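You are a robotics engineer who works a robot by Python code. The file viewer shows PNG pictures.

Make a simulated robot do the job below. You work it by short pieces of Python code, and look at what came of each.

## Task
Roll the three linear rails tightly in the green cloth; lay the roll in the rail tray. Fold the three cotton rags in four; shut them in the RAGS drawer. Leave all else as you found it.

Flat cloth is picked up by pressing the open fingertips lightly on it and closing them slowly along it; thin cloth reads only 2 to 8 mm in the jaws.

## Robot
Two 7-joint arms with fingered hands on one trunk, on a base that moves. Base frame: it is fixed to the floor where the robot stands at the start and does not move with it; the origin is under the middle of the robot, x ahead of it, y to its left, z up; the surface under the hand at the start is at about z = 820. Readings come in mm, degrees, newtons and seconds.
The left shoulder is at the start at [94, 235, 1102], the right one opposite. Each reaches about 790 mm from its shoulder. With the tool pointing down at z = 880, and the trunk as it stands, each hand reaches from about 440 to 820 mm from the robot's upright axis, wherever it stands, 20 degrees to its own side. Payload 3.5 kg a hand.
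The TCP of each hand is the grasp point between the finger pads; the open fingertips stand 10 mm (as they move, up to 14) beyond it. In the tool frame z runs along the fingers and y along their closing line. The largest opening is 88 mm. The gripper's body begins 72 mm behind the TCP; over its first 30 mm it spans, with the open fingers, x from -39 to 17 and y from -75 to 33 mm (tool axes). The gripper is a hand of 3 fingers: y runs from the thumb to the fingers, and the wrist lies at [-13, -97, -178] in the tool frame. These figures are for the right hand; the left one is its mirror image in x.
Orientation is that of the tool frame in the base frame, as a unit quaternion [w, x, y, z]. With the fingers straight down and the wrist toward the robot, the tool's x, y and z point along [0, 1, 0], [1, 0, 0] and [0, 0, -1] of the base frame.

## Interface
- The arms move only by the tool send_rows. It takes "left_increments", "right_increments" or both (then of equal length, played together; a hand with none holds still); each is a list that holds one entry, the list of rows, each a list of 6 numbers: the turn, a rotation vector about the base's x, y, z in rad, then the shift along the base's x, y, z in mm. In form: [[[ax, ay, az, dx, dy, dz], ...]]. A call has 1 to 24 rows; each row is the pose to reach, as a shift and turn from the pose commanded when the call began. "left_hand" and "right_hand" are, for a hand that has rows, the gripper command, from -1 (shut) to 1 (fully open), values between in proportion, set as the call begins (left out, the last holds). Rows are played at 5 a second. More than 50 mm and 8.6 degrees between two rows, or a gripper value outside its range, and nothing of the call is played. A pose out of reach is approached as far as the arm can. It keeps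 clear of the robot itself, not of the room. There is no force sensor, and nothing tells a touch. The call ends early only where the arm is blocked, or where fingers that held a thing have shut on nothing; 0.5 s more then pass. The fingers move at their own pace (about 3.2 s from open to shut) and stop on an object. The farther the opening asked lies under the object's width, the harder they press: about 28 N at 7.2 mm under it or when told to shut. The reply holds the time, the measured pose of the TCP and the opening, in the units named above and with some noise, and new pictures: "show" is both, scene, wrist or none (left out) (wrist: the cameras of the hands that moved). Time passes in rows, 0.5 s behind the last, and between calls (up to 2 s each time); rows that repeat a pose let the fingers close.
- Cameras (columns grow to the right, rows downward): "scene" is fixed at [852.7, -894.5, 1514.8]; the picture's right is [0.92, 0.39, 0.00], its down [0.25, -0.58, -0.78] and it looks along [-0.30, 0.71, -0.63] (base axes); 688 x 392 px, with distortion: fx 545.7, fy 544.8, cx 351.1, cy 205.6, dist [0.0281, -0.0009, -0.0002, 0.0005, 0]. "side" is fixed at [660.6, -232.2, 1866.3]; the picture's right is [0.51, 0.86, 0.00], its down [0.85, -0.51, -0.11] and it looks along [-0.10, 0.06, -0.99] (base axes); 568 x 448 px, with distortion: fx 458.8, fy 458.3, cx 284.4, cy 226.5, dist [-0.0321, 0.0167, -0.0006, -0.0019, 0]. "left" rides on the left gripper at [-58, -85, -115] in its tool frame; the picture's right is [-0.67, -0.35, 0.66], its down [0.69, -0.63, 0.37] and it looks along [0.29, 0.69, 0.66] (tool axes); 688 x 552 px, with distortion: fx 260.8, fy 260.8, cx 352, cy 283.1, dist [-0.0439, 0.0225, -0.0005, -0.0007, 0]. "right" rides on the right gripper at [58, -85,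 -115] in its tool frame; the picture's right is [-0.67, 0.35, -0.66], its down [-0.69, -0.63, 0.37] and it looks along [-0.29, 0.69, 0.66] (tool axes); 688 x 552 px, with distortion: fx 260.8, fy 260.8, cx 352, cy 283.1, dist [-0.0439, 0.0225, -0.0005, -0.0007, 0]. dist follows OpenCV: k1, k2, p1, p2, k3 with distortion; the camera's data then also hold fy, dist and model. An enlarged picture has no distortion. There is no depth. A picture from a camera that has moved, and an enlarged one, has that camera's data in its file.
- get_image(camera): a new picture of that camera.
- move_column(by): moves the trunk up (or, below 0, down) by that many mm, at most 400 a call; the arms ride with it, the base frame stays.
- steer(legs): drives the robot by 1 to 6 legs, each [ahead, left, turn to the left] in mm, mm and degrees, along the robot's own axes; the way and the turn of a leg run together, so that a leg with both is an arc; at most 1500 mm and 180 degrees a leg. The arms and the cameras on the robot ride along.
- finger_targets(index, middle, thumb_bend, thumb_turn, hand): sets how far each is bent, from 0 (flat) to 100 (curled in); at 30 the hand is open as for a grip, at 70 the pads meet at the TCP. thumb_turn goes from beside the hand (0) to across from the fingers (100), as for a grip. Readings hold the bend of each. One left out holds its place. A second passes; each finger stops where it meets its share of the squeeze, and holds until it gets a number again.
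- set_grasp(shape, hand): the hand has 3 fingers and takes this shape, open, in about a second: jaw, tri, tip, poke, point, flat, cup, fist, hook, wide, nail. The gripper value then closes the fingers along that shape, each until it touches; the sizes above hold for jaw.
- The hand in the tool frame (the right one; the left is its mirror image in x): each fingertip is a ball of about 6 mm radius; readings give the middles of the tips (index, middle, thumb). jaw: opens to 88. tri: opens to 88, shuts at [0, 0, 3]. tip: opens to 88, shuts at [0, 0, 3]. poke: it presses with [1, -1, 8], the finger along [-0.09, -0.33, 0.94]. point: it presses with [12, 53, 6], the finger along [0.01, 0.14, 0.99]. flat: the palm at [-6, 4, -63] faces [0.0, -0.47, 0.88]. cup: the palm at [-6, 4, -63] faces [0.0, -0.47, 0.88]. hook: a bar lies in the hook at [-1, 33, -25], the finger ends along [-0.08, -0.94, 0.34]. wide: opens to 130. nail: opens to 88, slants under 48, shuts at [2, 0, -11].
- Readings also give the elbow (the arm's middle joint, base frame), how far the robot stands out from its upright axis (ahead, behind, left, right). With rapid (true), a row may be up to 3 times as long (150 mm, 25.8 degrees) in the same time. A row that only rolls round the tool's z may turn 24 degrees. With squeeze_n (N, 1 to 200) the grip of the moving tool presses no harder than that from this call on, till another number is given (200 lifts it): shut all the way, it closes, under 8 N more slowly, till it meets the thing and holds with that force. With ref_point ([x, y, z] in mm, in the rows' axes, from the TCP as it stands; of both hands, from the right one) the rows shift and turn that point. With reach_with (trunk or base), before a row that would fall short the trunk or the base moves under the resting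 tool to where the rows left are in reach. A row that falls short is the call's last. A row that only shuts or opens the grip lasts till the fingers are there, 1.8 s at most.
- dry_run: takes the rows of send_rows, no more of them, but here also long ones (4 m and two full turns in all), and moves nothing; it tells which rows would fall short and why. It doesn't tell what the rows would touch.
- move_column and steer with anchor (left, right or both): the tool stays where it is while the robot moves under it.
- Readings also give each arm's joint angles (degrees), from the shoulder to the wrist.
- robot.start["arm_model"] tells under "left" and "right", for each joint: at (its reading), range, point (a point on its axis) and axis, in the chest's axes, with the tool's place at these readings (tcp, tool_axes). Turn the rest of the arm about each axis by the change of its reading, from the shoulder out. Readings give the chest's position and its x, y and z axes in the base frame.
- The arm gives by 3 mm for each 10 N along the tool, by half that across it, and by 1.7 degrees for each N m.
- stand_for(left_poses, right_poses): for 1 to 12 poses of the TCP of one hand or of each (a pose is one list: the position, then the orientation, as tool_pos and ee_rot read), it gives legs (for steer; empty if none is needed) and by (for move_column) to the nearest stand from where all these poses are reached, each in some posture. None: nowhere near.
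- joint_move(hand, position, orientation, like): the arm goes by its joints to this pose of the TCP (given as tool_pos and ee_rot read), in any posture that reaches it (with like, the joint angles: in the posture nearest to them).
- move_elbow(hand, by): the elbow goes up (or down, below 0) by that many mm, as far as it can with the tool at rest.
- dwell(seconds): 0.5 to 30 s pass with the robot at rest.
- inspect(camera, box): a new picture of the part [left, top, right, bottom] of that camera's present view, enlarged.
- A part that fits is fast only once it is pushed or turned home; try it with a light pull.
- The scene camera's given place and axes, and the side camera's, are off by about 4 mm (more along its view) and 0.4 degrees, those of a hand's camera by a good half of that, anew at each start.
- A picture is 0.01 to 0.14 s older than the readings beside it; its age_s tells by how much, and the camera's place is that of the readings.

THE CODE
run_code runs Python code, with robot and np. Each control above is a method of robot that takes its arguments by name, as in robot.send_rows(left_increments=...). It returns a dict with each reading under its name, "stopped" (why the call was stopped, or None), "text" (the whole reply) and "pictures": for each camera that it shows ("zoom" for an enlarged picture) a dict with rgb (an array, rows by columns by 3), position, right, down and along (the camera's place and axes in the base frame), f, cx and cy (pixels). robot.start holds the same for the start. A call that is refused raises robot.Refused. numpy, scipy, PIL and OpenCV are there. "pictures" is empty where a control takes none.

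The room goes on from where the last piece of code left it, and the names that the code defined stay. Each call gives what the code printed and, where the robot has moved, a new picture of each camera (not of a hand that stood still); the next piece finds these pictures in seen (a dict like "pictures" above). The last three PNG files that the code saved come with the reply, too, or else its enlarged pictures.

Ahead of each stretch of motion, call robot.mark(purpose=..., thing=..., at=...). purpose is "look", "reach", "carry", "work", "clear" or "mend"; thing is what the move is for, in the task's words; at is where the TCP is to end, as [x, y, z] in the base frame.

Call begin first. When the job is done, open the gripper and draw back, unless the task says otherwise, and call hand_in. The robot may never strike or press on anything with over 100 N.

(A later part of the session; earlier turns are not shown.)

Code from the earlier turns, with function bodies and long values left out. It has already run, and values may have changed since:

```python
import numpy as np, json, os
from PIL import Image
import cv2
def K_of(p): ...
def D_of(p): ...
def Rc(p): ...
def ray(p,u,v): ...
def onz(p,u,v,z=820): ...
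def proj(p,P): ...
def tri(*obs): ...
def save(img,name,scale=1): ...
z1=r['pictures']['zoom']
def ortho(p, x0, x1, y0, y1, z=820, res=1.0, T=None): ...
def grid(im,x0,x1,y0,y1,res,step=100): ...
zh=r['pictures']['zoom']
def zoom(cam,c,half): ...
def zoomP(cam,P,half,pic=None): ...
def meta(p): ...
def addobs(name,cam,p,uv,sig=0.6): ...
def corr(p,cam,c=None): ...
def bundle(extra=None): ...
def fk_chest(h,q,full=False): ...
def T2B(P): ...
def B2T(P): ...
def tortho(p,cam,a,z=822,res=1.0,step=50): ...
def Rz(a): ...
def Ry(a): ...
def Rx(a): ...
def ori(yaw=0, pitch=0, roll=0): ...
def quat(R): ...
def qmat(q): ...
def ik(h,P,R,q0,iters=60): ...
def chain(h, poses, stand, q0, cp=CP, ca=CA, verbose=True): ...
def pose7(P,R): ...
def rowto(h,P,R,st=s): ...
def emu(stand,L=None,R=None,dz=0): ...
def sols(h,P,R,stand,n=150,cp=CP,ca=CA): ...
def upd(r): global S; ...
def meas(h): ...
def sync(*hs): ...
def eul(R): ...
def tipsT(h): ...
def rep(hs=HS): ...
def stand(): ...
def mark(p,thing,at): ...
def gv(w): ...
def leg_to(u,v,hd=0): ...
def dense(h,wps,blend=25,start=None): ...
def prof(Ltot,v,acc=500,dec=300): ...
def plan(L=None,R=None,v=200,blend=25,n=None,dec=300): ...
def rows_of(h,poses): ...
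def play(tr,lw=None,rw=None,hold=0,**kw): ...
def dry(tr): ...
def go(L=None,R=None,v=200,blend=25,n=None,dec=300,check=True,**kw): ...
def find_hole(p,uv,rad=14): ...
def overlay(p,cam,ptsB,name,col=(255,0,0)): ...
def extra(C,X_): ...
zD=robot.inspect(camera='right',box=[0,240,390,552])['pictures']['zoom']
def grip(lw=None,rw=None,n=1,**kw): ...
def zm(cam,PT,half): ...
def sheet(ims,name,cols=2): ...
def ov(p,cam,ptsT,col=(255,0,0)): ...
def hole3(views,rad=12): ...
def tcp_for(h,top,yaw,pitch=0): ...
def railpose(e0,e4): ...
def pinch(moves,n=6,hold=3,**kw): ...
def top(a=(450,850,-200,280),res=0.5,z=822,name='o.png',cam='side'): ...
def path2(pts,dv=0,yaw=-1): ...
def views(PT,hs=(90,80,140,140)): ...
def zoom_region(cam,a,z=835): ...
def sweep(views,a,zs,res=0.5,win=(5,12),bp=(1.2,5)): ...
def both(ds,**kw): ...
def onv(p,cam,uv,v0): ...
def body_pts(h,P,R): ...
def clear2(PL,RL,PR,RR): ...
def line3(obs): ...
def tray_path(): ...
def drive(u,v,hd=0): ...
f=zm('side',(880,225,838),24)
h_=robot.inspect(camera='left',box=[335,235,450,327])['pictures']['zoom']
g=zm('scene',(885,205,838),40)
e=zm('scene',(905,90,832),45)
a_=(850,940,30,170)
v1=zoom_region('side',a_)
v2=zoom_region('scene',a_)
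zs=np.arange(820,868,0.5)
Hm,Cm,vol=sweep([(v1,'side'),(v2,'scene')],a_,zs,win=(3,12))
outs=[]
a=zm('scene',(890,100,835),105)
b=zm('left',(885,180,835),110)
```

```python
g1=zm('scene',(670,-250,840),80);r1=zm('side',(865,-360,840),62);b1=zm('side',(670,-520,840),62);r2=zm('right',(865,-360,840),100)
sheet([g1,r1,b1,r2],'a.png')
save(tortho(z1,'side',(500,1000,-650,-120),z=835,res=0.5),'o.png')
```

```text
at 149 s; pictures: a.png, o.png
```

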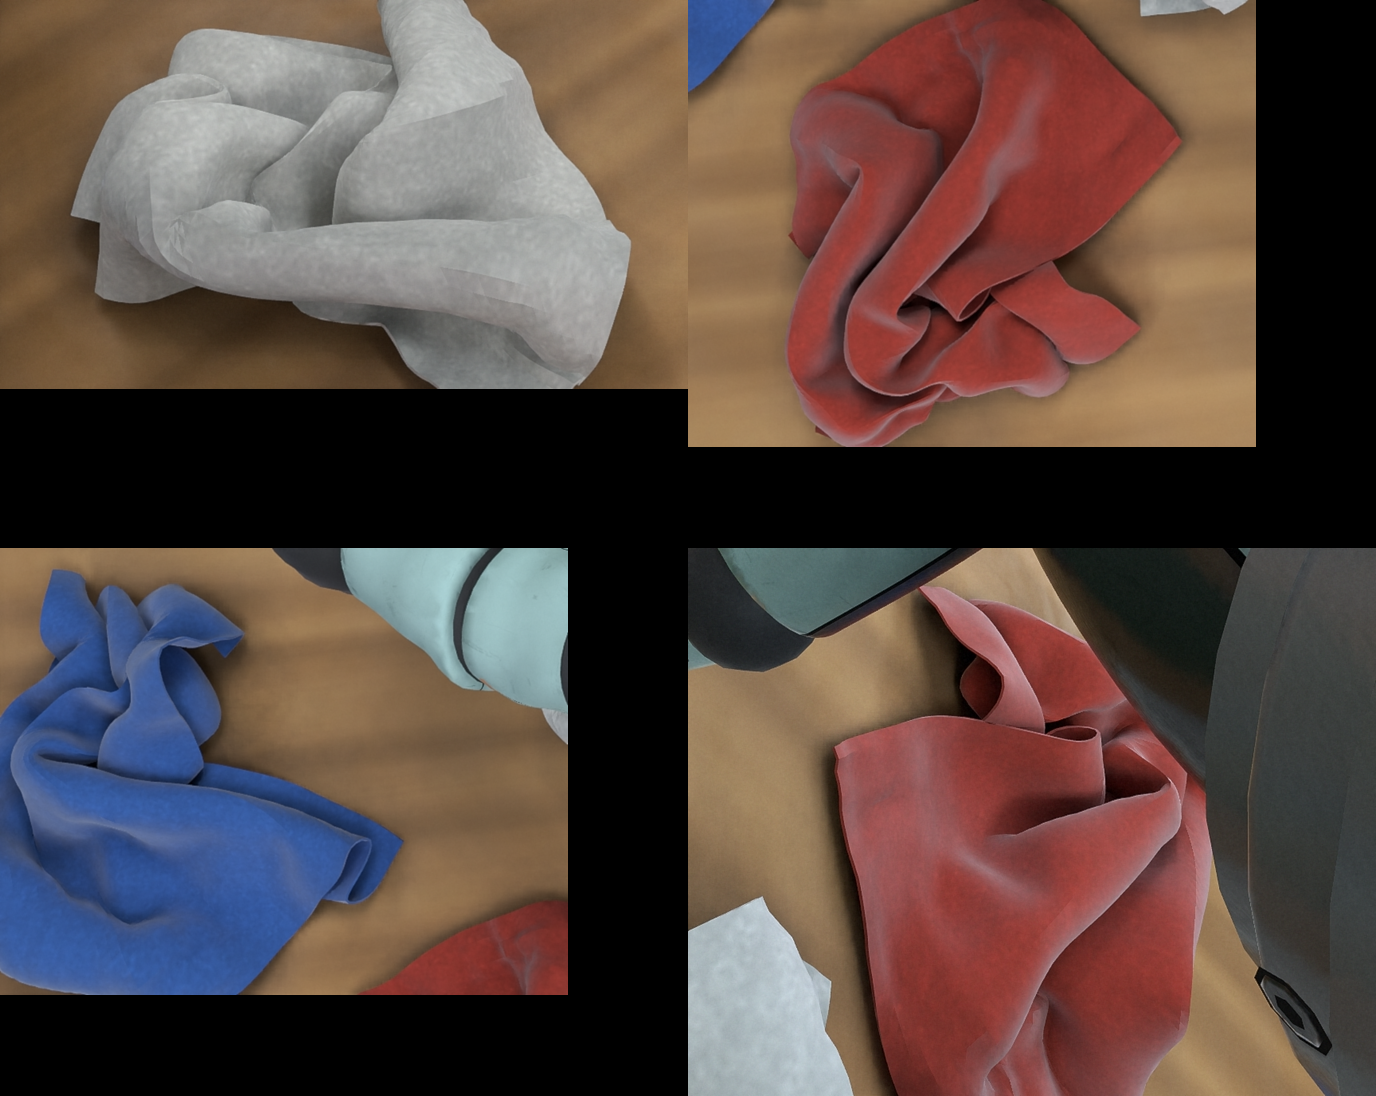

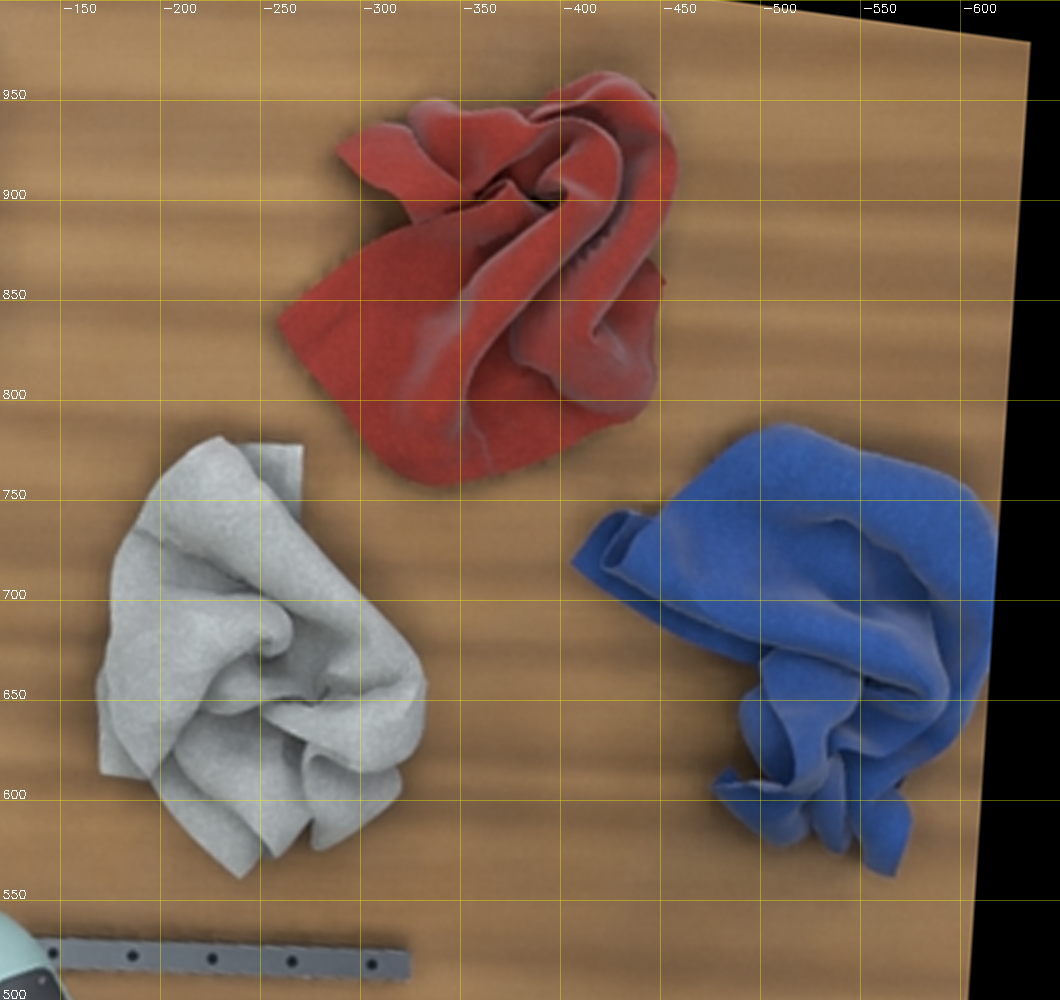

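```python
fs=sorted(os.listdir('pics'));print(len(fs),[f for f in fs if 'right' in f][:30])
im=Image.open('pics/'+[f for f in fs if 'right' in f][3]);print(im.info)
# handle: bar corners from the right camera close-up and the side camera
for a_,b_ in[((358,408),(312,132)),((575,513),(70,162))]:
    Pp,e=tri((corr(zD,'right'),*a_),(corr(zh,'side'),*b_));print('bar',B2T(Pp),e)
def onu(p,cam,uv,u0):
    q=corr(p,cam);o=B2T(q['position']);d=B2T(ray(q,*uv));return o+d*(u0-o[0])/d[0]
for u0 in(470,475,480): print(u0,onu(zD,'right',(400,314),u0),onu(zD,'right',(602,438),u0),onu(zD,'right',(0,88),u0),onu(zD,'right',(385,312),u0),onu(zD,'right',(0,30),u0))
```

```text
1176 ['000_right.json', '000_right.png', '001_right.json', '001_right.png', '029_right.json', '029_right.png', '036_right.json', '036_right.png', '038_right.json', '038_right.png', '042_right.json', '042_right.png', '047_right.json', '047_right.png', '054_right.json', '054_right.png', '055_right.json', '055_right.png', '073_right.json', '073_right.png', '080_right.json', '080_right.png', '084_right.json', '084_right.png', '096_right.json', '096_right.png', '098_right.json', '098_right.png', '104_right.json', '104_right.png']
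{}
bar [ 435.962 -242.617  718.276] [1.123018682667995, 1.1230186826679618]
bar [ 436.926 -370.172  724.93 ] [0.5630518102435893, 0.5630518102435564]
470 [ 470.    -233.143  730.82 ] [ 470.    -371.329  727.278] [470.    -61.59  702.001] [ 470.    -230.953  715.437] [470.    -78.923 781.959]
475 [ 475.    -242.716  698.769] [ 475.    -399.497  694.75 ] [475.    -48.079 666.072] [ 475.    -240.232  681.316] [475.    -67.745 756.789]
480 [ 480.    -252.29   666.718] [ 480.    -427.665  662.222] [480.    -34.569 630.143] [ 480.    -249.511  647.195] [480.    -56.567 731.619]
at 149 s; pictures: none, as the robot has not moved
```

```python
def load(n):
    j=json.load(open('pics/'+n+'.json'));j['rgb']=np.array(Image.open('pics/'+n+'.png').convert('RGB'))
    for k in('position','right','down','along'): j[k]=np.array(j[k],float)
    return j
print(open('pics/042_right.json').read())
cands=[]
for f in fs:
    if f.endswith('right.json'):
        j=json.load(open('pics/'+f));P=B2T(j['position'])
        if P[0]<470 and P[2]<1030: cands.append((f[:-5],np.round(P)))
seenP=set();keep=[]
for n,P in cands:
    k=tuple(np.round(P/8))
    if k not in seenP: seenP.add(k);keep.append(n);print(n,P)
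ps=[load(n) for n in keep[:6]]
sheet([cv2.resize(np.clip(p['rgb'][250:552,0:400].astype(float)*1.4,0,255).astype(np.uint8),None,fx=1.6,fy=1.6) for p in ps],'a.png')
```

```text
{"position": [339.1, -322.4, 1059.6], "right": [0.0352, -0.7546, 0.6553], "down": [-0.8582, -0.3587, -0.3671], "along": [0.512, -0.5494, -0.6603], "f": 260.8, "cx": 352.0, "cy": 283.1, "fy": 260.8, "dist": [-0.0439, 0.0225, -0.0005, -0.0007, 0], "model": "radial", "age_s": 0.046}
047_right [ 437. -164.  965.]
054_right [ 439. -164.  946.]
096_right [ 455.  -93. 1004.]
161_right [454.   0. 945.]
167_right [468.   1. 946.]
171_right [469.   0. 946.]
240_right [450.   1. 916.]
259_right [442.  -2. 952.]
at 149 s; pictures: a.png
```

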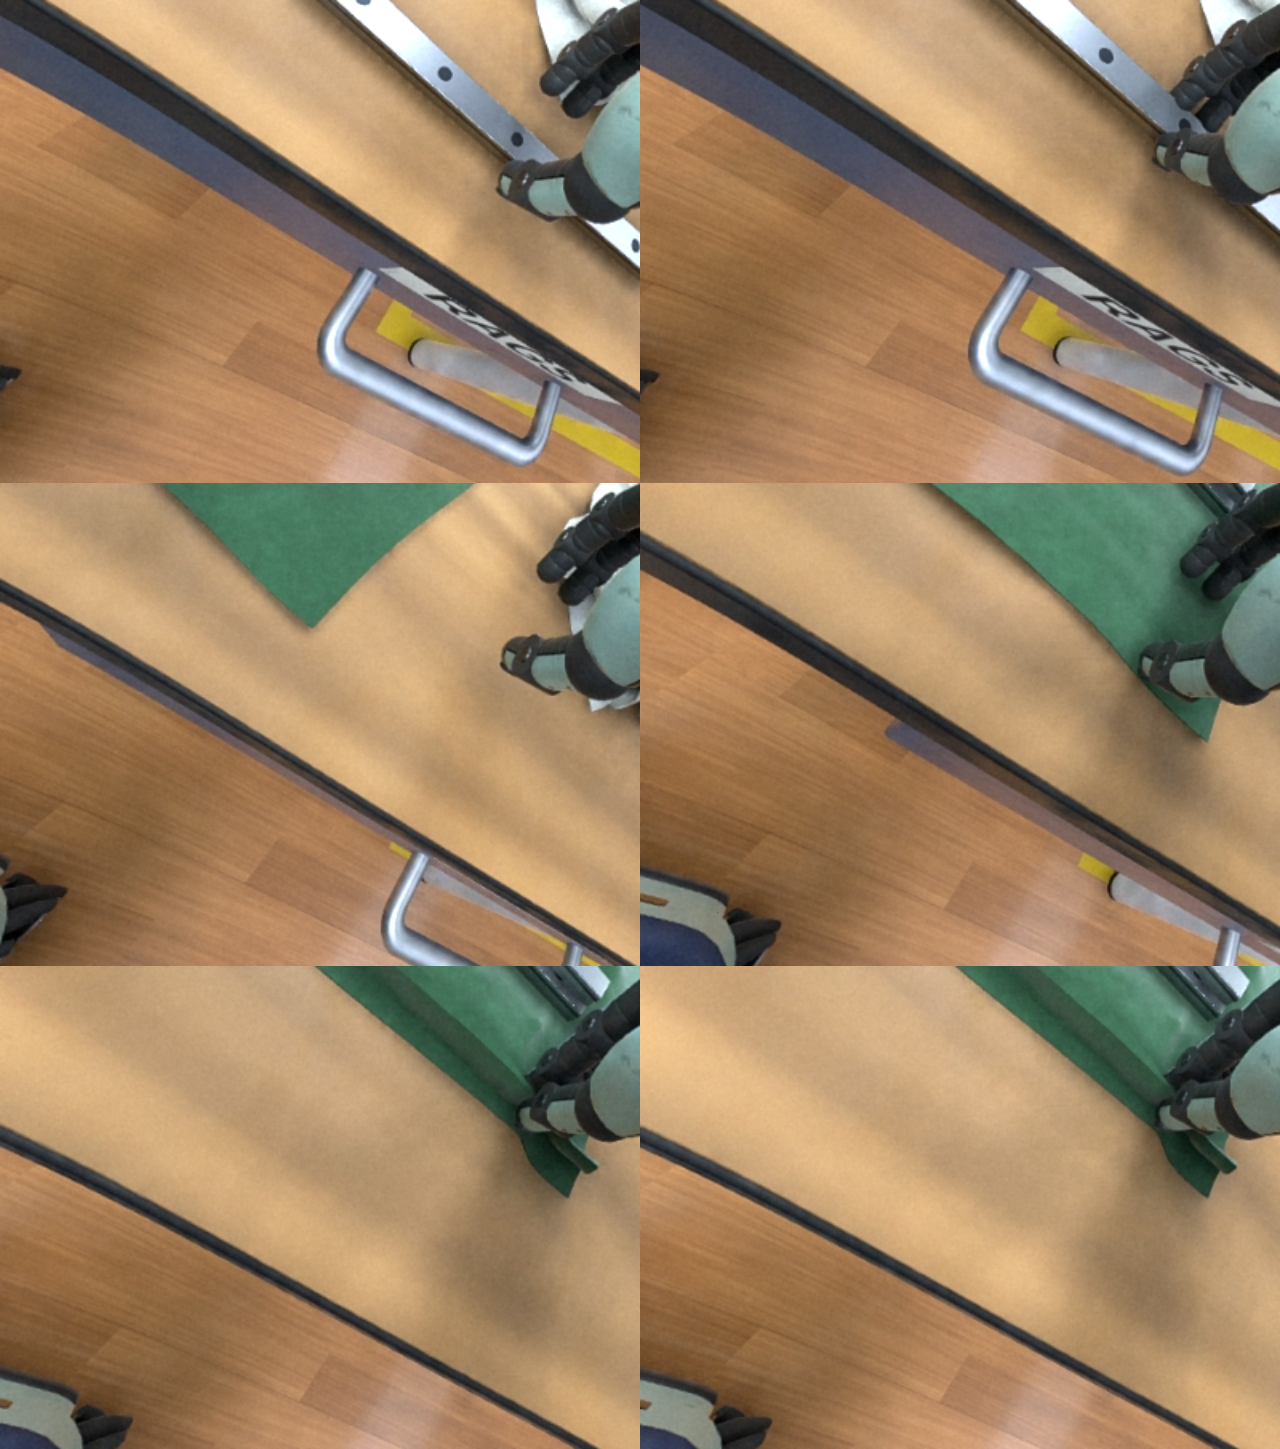

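```python
p47,p96,p161,p42=load('047_right'),load('096_right'),load('161_right'),load('042_right')
def T3(*o):
    Pp,e=tri(*[(corr(p,c),*uv) for p,c,uv in o]);return np.round(B2T(Pp),1),np.round(e,1)
print('corner',T3((p96,'right',(34.4,350)),(p161,'right',(153.8,406.3))))
print('barL',T3((p47,'right',(208,469)),(p96,'right',(246,532.5)),(p42,'right',(181,459)),(zh,'side',(312,132))))
print('barR',T3((p47,'right',(329,532)),(p42,'right',(281,511)),(zh,'side',(70,162))))
print('postL',T3((p47,'right',(230,420)),(p42,'right',(198,424))))
```

```text
corner (array([472. , -19.2, 690.2]), array([0.2, 0.2]))
barL (array([ 437.4, -241.5,  724.4]), array([0.5, 1.4, 1.7, 1.5]))
barR (array([ 436.9, -371.1,  723.9]), array([1.4, 1.6, 0.7]))
postL (array([ 469.7, -235.6,  725.5]), array([1.4, 1.4]))
at 149 s; pictures: none, as the robot has not moved
```

```python
g2=zm('scene',(670,-250,850),95)
a_=(550,790,-345,-155)
Hm,Cm,vol=sweep([(z1,'side'),(g2,'scene')],a_,np.arange(820,900,1.),res=1.0,win=(7,7),bp=(1.5,8))
im=cv2.applyColorMap(((Hm-820)*3.2).astype(np.uint8),cv2.COLORMAP_JET)[:,:,::-1].copy();im[Cm<0.35]=0
o=ortho(corr(z1,'side'),*a_,z=850,res=1.0,T=T2B)
sheet([grid(cv2.resize(x,None,fx=2.5,fy=2.5),*a_,0.4,50) for x in(o,im)],'a.png');save(g2['rgb'],'b.png')
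```

```text
at 149 s; pictures: a.png, b.png
```

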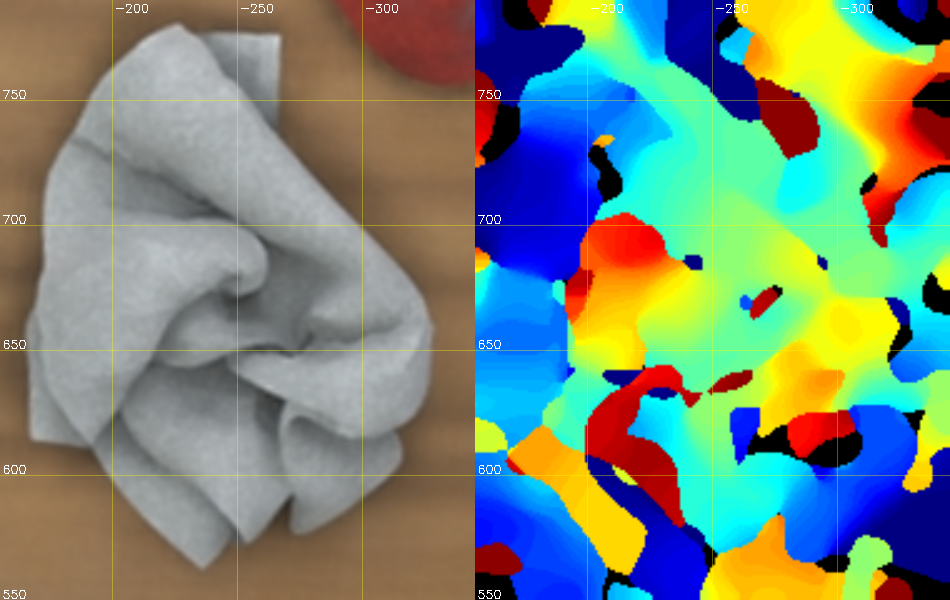

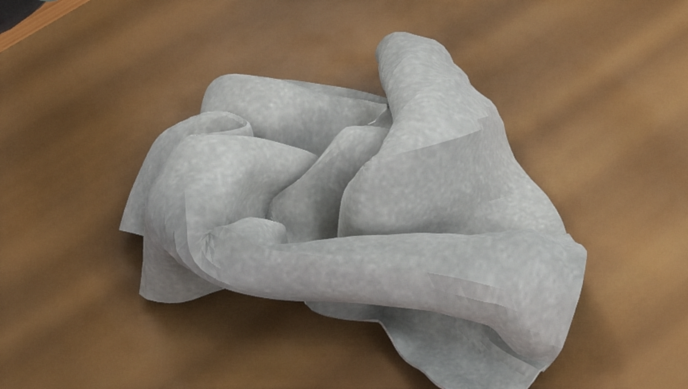

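```python
sync()
mark('reach','grey cotton rag',(684,-220,866))
r=go(R=[((690,-215,925),ori(0)),((684,-220,866),ori(0))],v=170,blend=30,dec=200)
r=grip(rw=0,n=8)
a=zm('scene',(680,-230,860),80);b=zm('right',meas('right')[0],160)
sheet([a,b],'a.png')
```

```text
dry(10 rows): every row is in reach
right joints allow a turn about the tool's z of: [50.0, -150.0]
R t=151.9 [ 683.1 -220.8  866.3] ypr [-0.1 -0.2  0.1] dev [-0.9 -0.8  0.3] w 54.2 bend [45.0, 45.0, 45.0, 99.0] q [  29   68  -18  134   75 -100   86]
right joints allow a turn about the tool's z of: [50.0, -150.0]
R t=155.8 [ 683.2 -220.1  866. ] ypr [-0.1 -0.2  0.1] dev [-0.8 -0.1  0. ] w 0.0 bend [70.0, 72.0, 70.0, 100.0] q [  30   68  -18  134   74 -100   86]
at 156 s; pictures: scene, right, side, a.png
```

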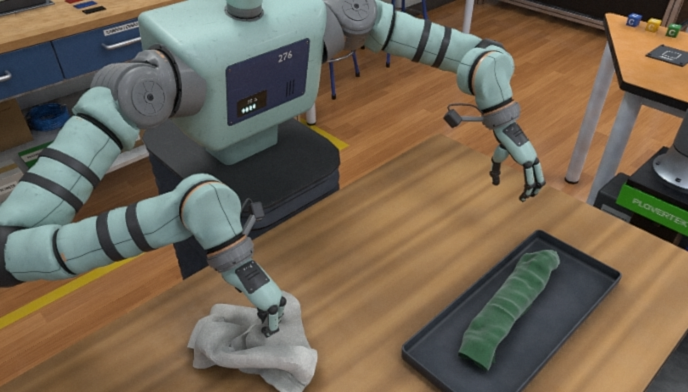

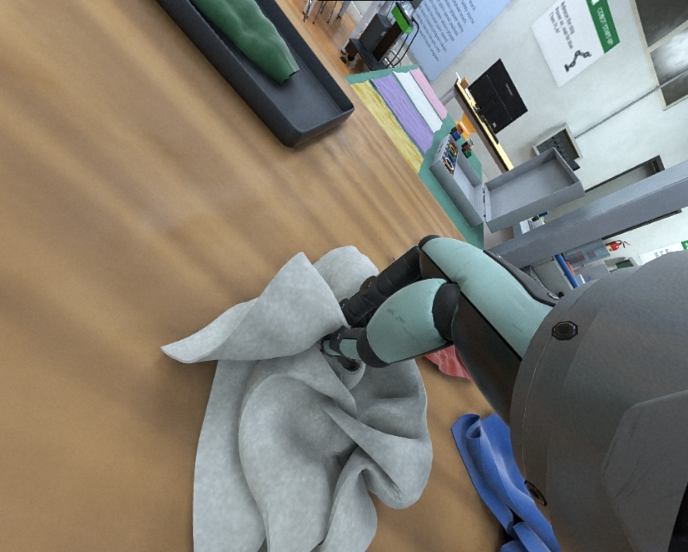

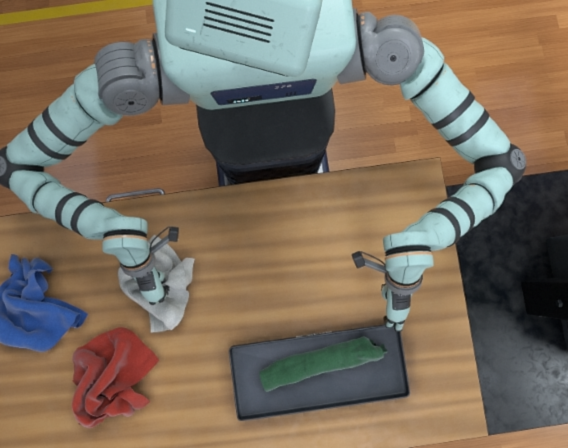

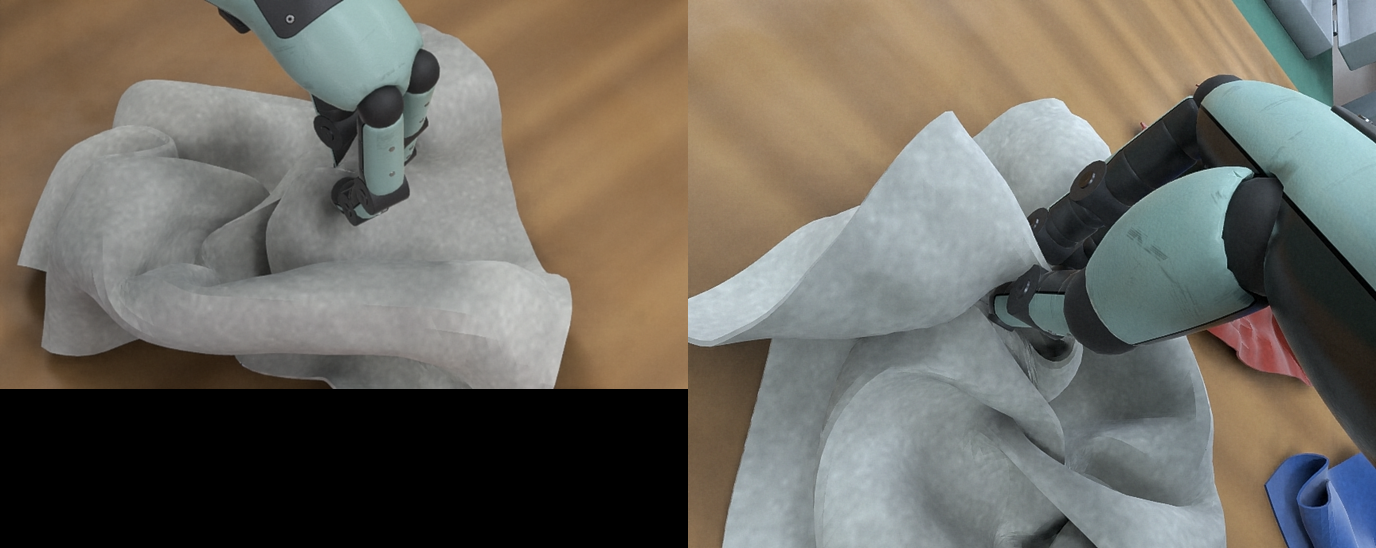

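```python
mark('carry','grey cotton rag',(735,-30,1170))
tr=plan(R=[((695,-200,1000),ori(0,-5)),((735,-30,1170),ori(0,-20))],L=[((725,220,960),ori(0,0,-55))],v=170,blend=60)
if dry(tr): r=play(tr,hold=2,lw=44)
a=zm('scene',(735,-30,1010),170);b=zm('left',(735,-30,1000),260);c=zm('side',(735,-30,1000),90);d=zm('right',(735,-30,1050),260)
sheet([a,c,b,d],'a.png')
```

```text
dry(14 rows): every row is in reach
left joints allow a turn about the tool's z of: [110.0, -120.0]
right joints allow a turn about the tool's z of: [80.0, -130.0]
L t=159.3 [725.  219.7 960.5] ypr [  0.1   0.2 -55.2] dev [ 0.  -0.3  0.5] w 43.8 bend [50.0, 50.0, 50.0, 100.0] q [ 27  51  -1 124  91 -70  80]
R t=159.3 [ 734.8  -29.4 1170.4] ypr [ -0.1 -20.1  -0.1] dev [-0.2  0.6  0.4] w 0.0 bend [71.0, 72.0, 70.0, 100.0] q [ 107   53  -46  118  108 -135  126]
at 160 s; pictures: scene, right, left, side, a.png
```

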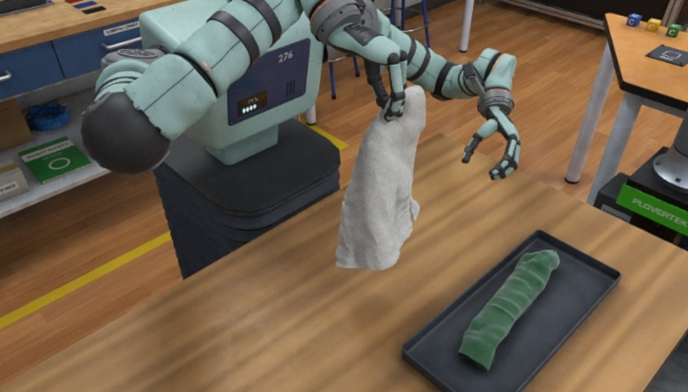

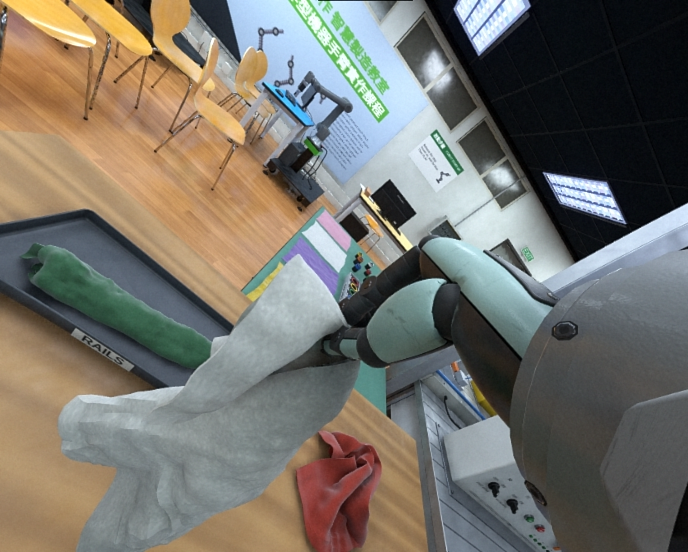

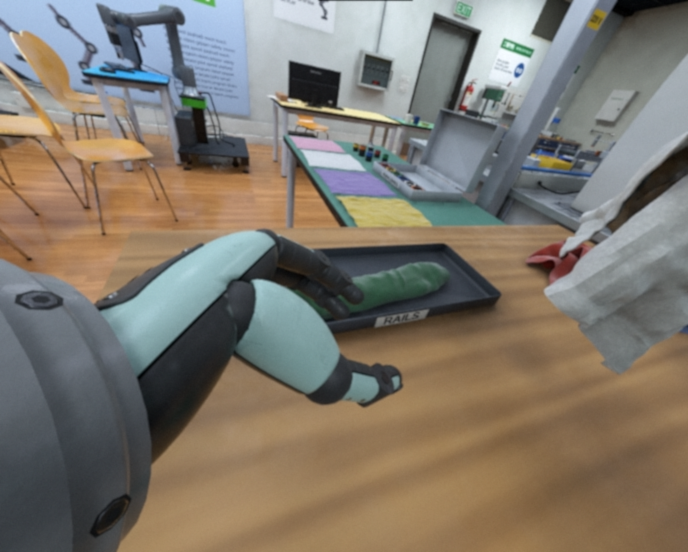

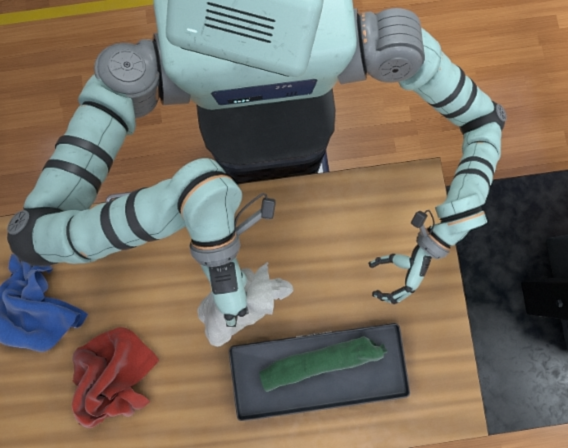

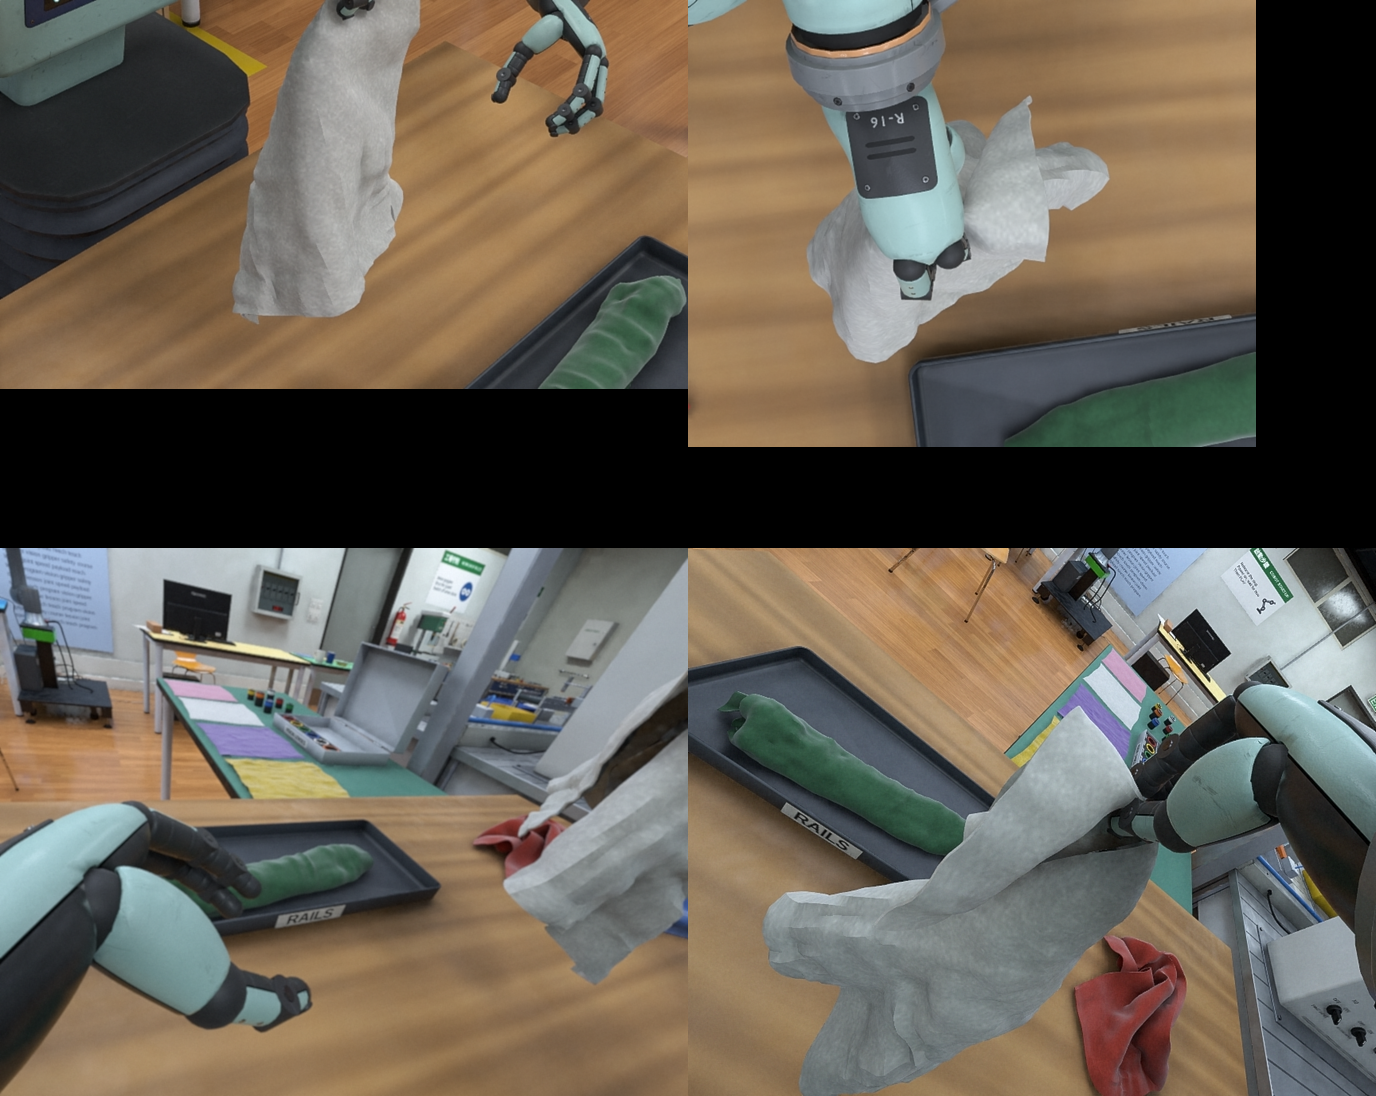

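```python
a=robot.inspect(camera='scene',box=[290,170,470,272+10])['pictures']['zoom'];b=robot.inspect(camera='left',box=[480,200,688,400])['pictures']['zoom'];c=zm('side',(720,-20,950),55);d=robot.inspect(camera='right',box=[30,330,300,552])['pictures']['zoom']
sheet([a,c,b,d],'a.png')
```

```text
at 161 s; pictures: a.png
```

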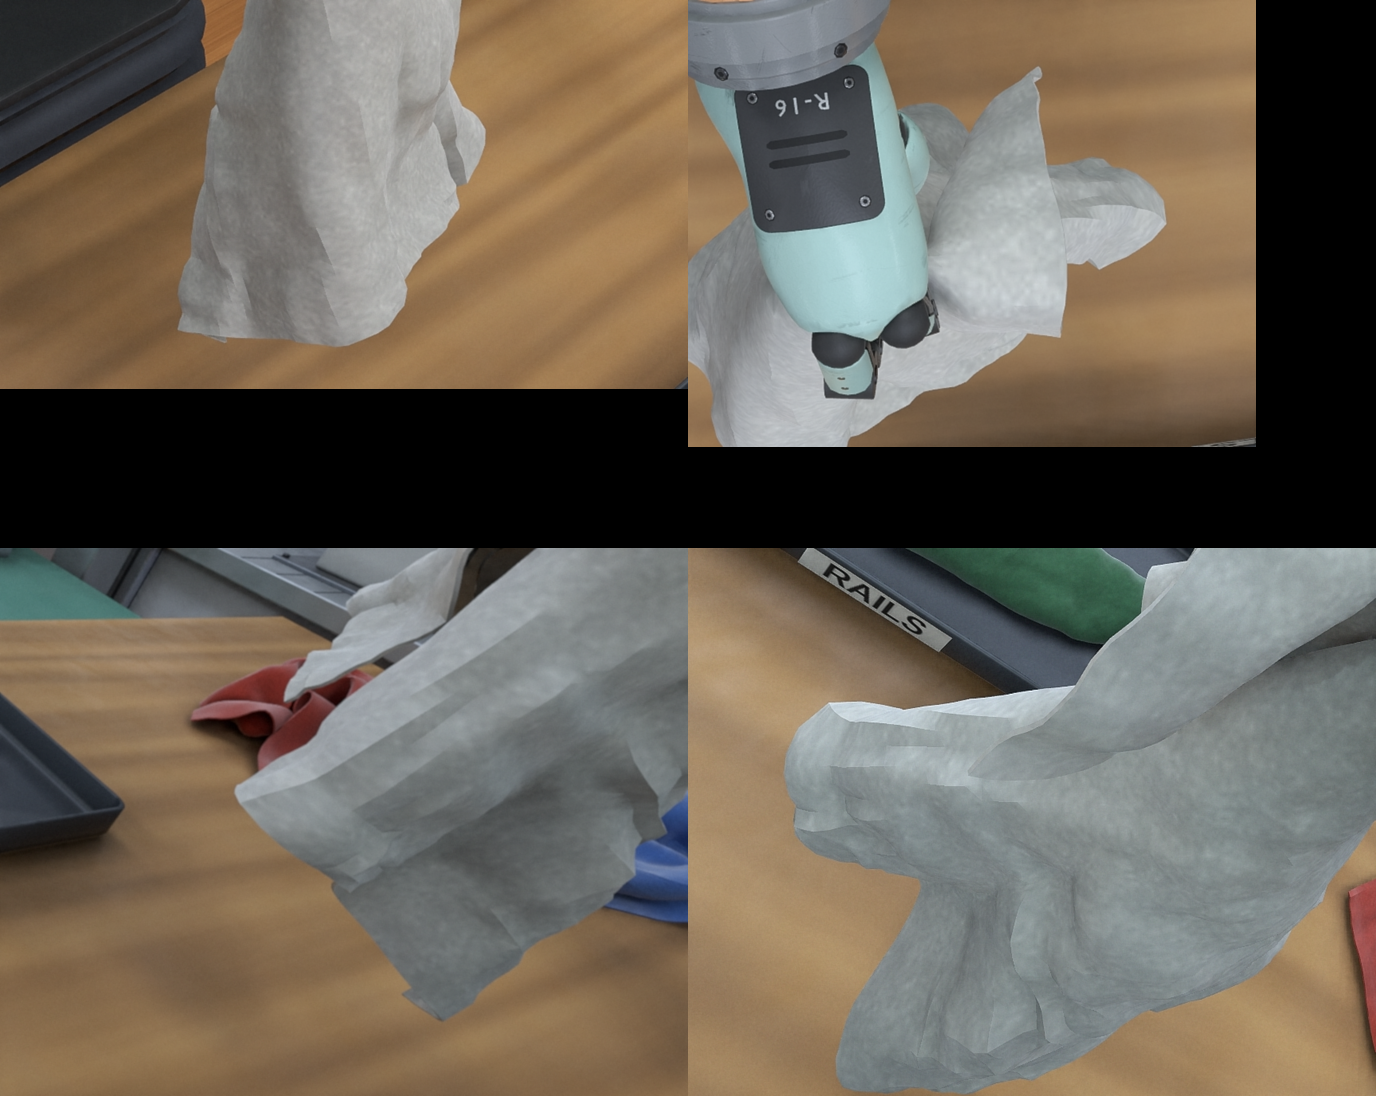

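```python
rep()
```

```text
L t=159.3 [725.  219.7 960.5] ypr [  0.1   0.2 -55.2] dev [ 0.  -0.3  0.5] w 43.8 bend [50.0, 50.0, 50.0, 100.0] q [ 27  51  -1 124  91 -70  80]
R t=159.3 [ 734.8  -29.4 1170.4] ypr [ -0.1 -20.1  -0.1] dev [-0.2  0.6  0.4] w 0.0 bend [71.0, 72.0, 70.0, 100.0] q [ 107   53  -46  118  108 -135  126]
at 161 s; pictures: none, as the robot has not moved
```

```python
ps={cam:robot.get_image(camera=cam)['pictures'][cam] for cam in ['scene','side','left','right']}
sheet([ps['scene'],ps['side'],ps['left'],ps['right']],'all.png')
```

```text
at 161 s; pictures: all.png
```

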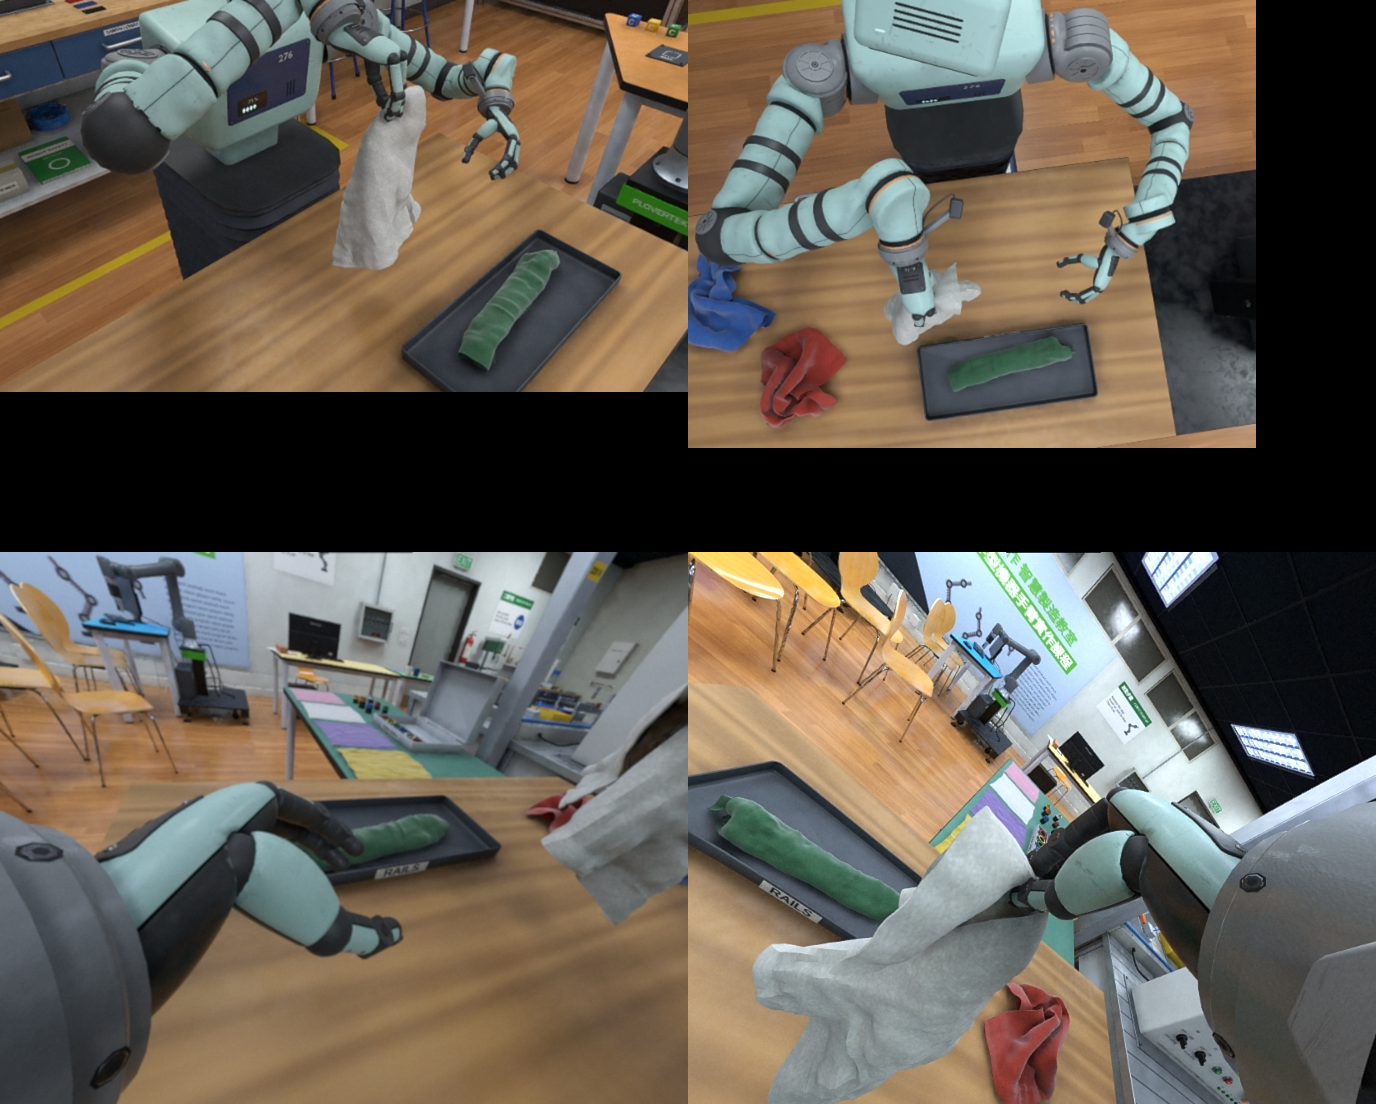

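```python
sheet([a,c,b,d],'a.png')
print([x['rgb'].shape for x in (a,c,b,d)])
print('lowest', T3((b,'left',(441,472)),(d,'right',(155,535))), T3((b,'left',(441,472)),(a,'scene',(222,340))), T3((b,'left',(441,472)),(a,'scene',(179,329))))
print('flute', T3((b,'left',(238,248)),(c,'side',(477,222)),(d,'right',(143,155))))
print('short', T3((c,'side',(347,70)),(d,'right',(282,224))))
```

```text
[(389, 688, 3), (447, 568, 3), (548, 688, 3), (548, 688, 3)]
lowest (array([670.1, -34.4, 900.2]), array([1., 1.])) (array([677.8, -69.5, 879. ]), array([4.1, 4.1])) (array([670.1, -79.1, 879.5]), array([5.5, 5.5]))
flute (array([729.9,  54. , 962.4]), array([2.3, 1.1, 1.2]))
short (array([ 670.1,   17.8, 1107.5]), array([0.9, 0.9]))
at 161 s; pictures: a.png
```

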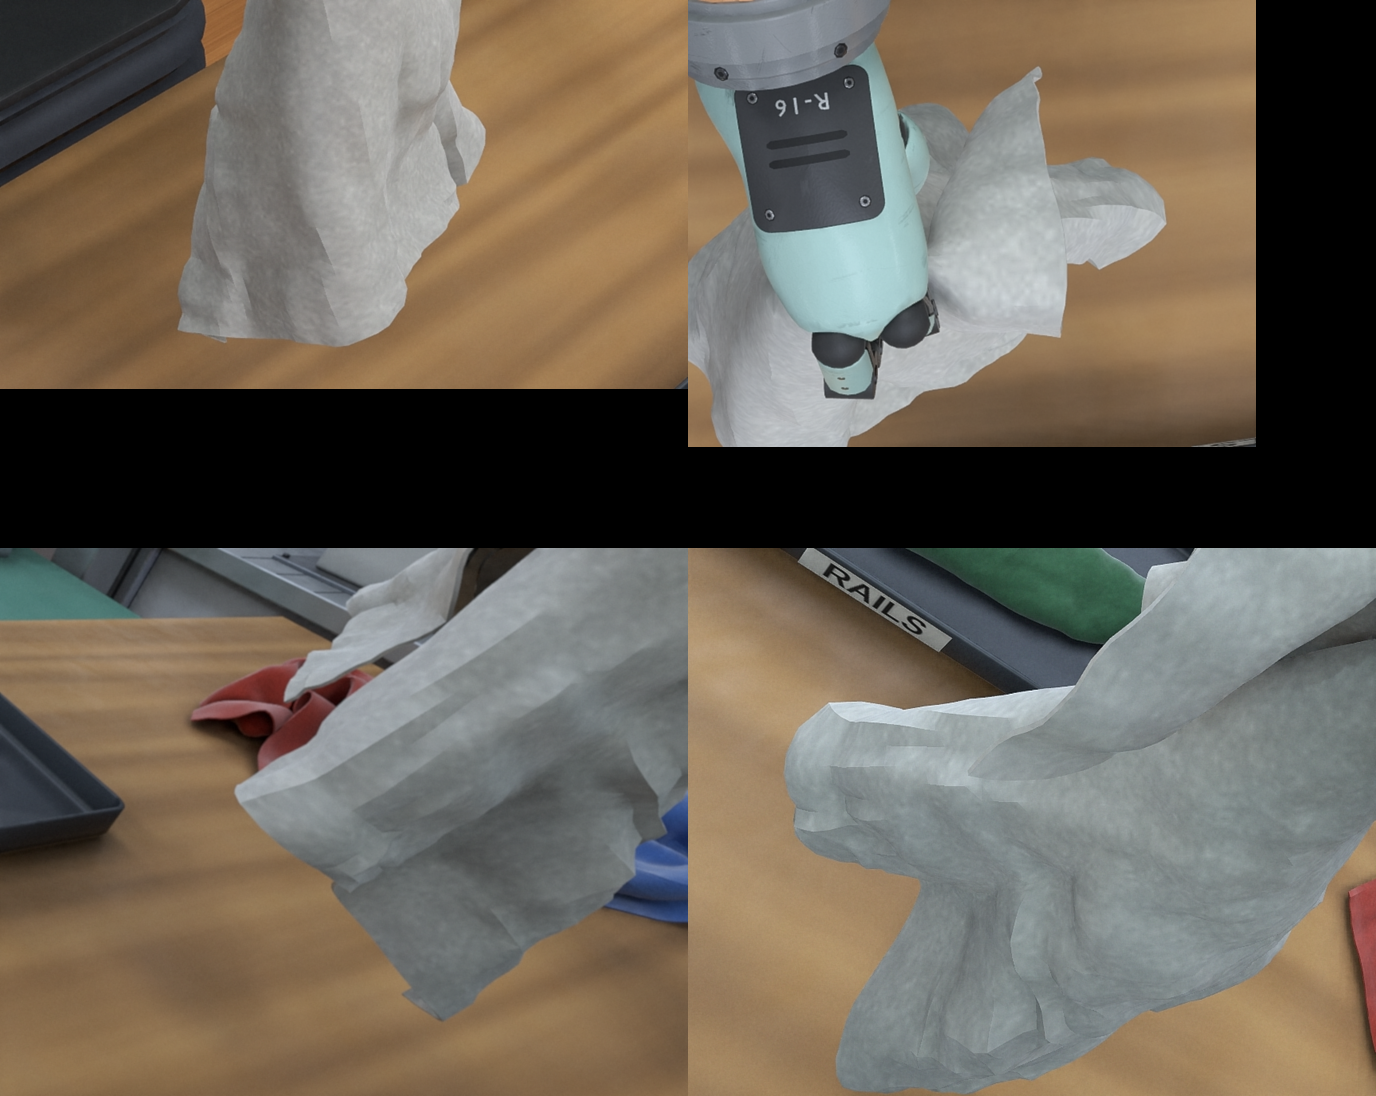

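```python
a1=robot.inspect(camera='scene',box=[300,70,460,175])['pictures']['zoom']
a2=robot.inspect(camera='scene',box=[300,175,460,280])['pictures']['zoom']
b1=robot.inspect(camera='left',box=[448,120,688,390])['pictures']['zoom']
d1=robot.inspect(camera='right',box=[130,240,400,460])['pictures']['zoom']
print([x['rgb'].shape for x in (a1,a2,b1,d1)])
sheet([a1,b1,a2,d1],'a.png')
```

```text
[(389, 688, 3), (389, 688, 3), (548, 688, 3), (548, 688, 3)]
at 161 s; pictures: a.png
```

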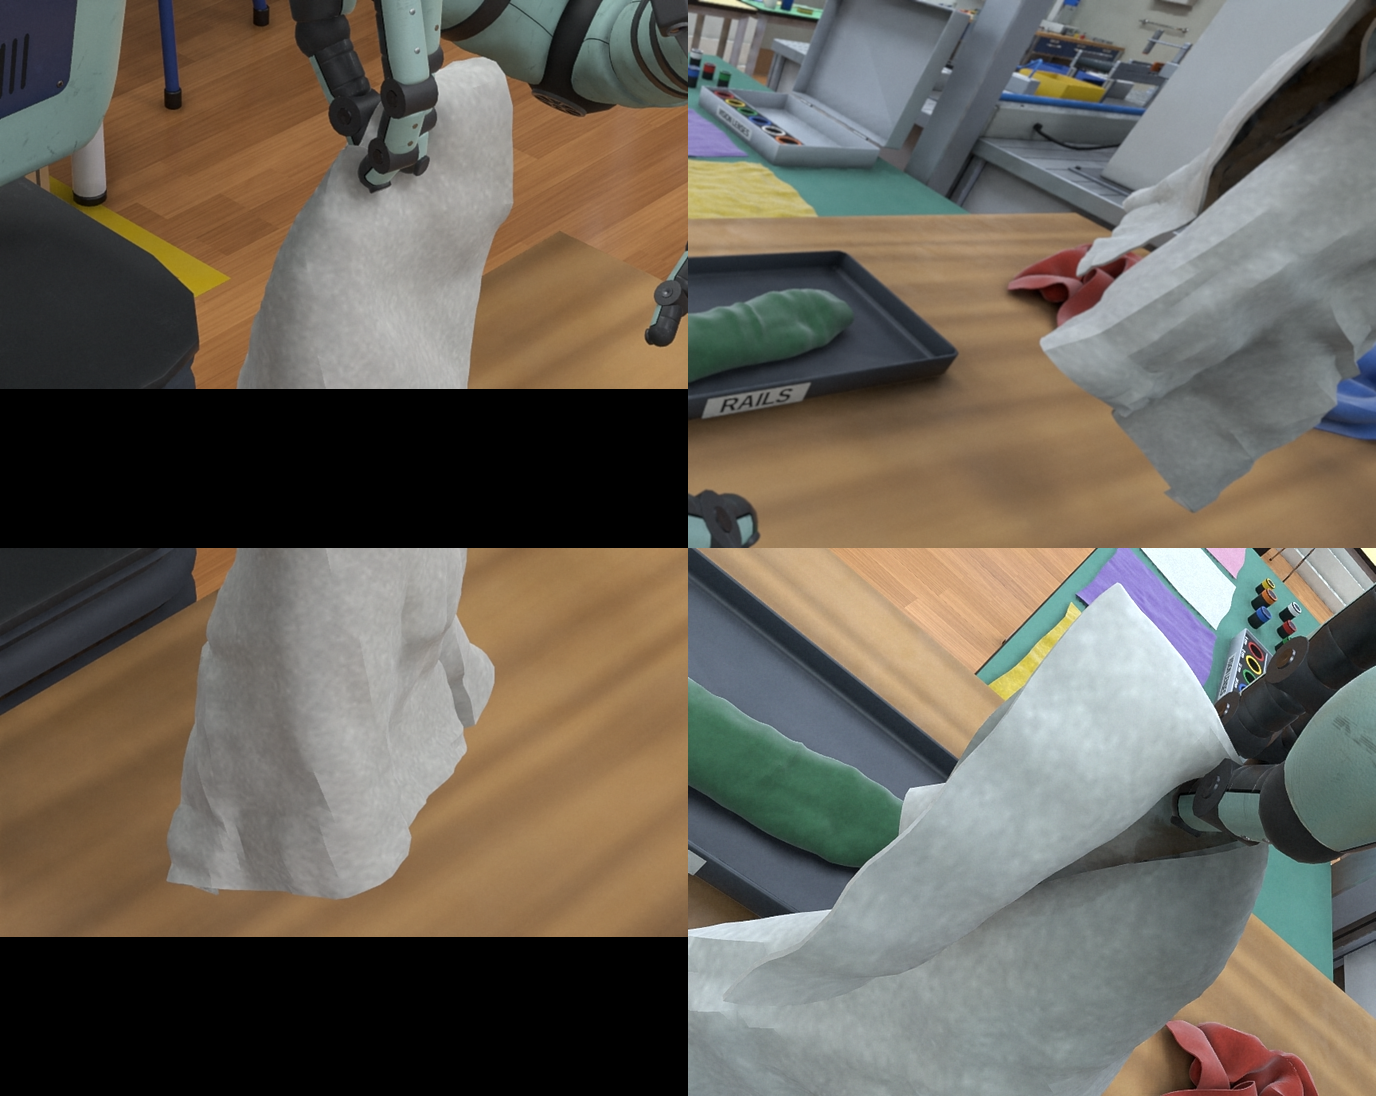

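```python
def epi(p,cam,uv,q,camq,ts=np.arange(60,1200,4)):
    pc=corr(p,cam);o=np.array(pc['position']);dd=ray(pc,*uv)
    return B2T(np.array([o+dd*t for t in ts]))
print('A',T3((c,'side',(373,335)),(d1,'right',(430,37)),(a1,'scene',(492,60))))
print('S',T3((c,'side',(347,70)),(d1,'right',(37,452))))
c1=zm('side',np.array([700,0,1130]),40)
im=c1['rgb'].copy()
cols=[(255,0,0),(0,200,0),(0,0,255),(255,0,255),(0,200,200),(255,128,0)]
pts=[(37,452),(110,456),(215,420),(330,345),(110,400),(165,335)]
imd=d1['rgb'].copy()
for uv,col in zip(pts,cols):
    L=epi(d1,'right',uv,c1,'side',np.arange(90,260,2))
    q=proj(corr(c1,'side'),T2B(L)).round().astype(np.int32)
    cv2.polylines(im,[q],False,col,1);cv2.circle(imd,uv,4,col,1)
sheet([im,imd,c1],'a.png')
```

```text
A (array([ 742.1,   17.4, 1186.6]), array([7. , 4.7, 6.6]))
S (array([ 670.1,   17.6, 1106.9]), array([0.7, 0.7]))
at 161 s; pictures: a.png
```

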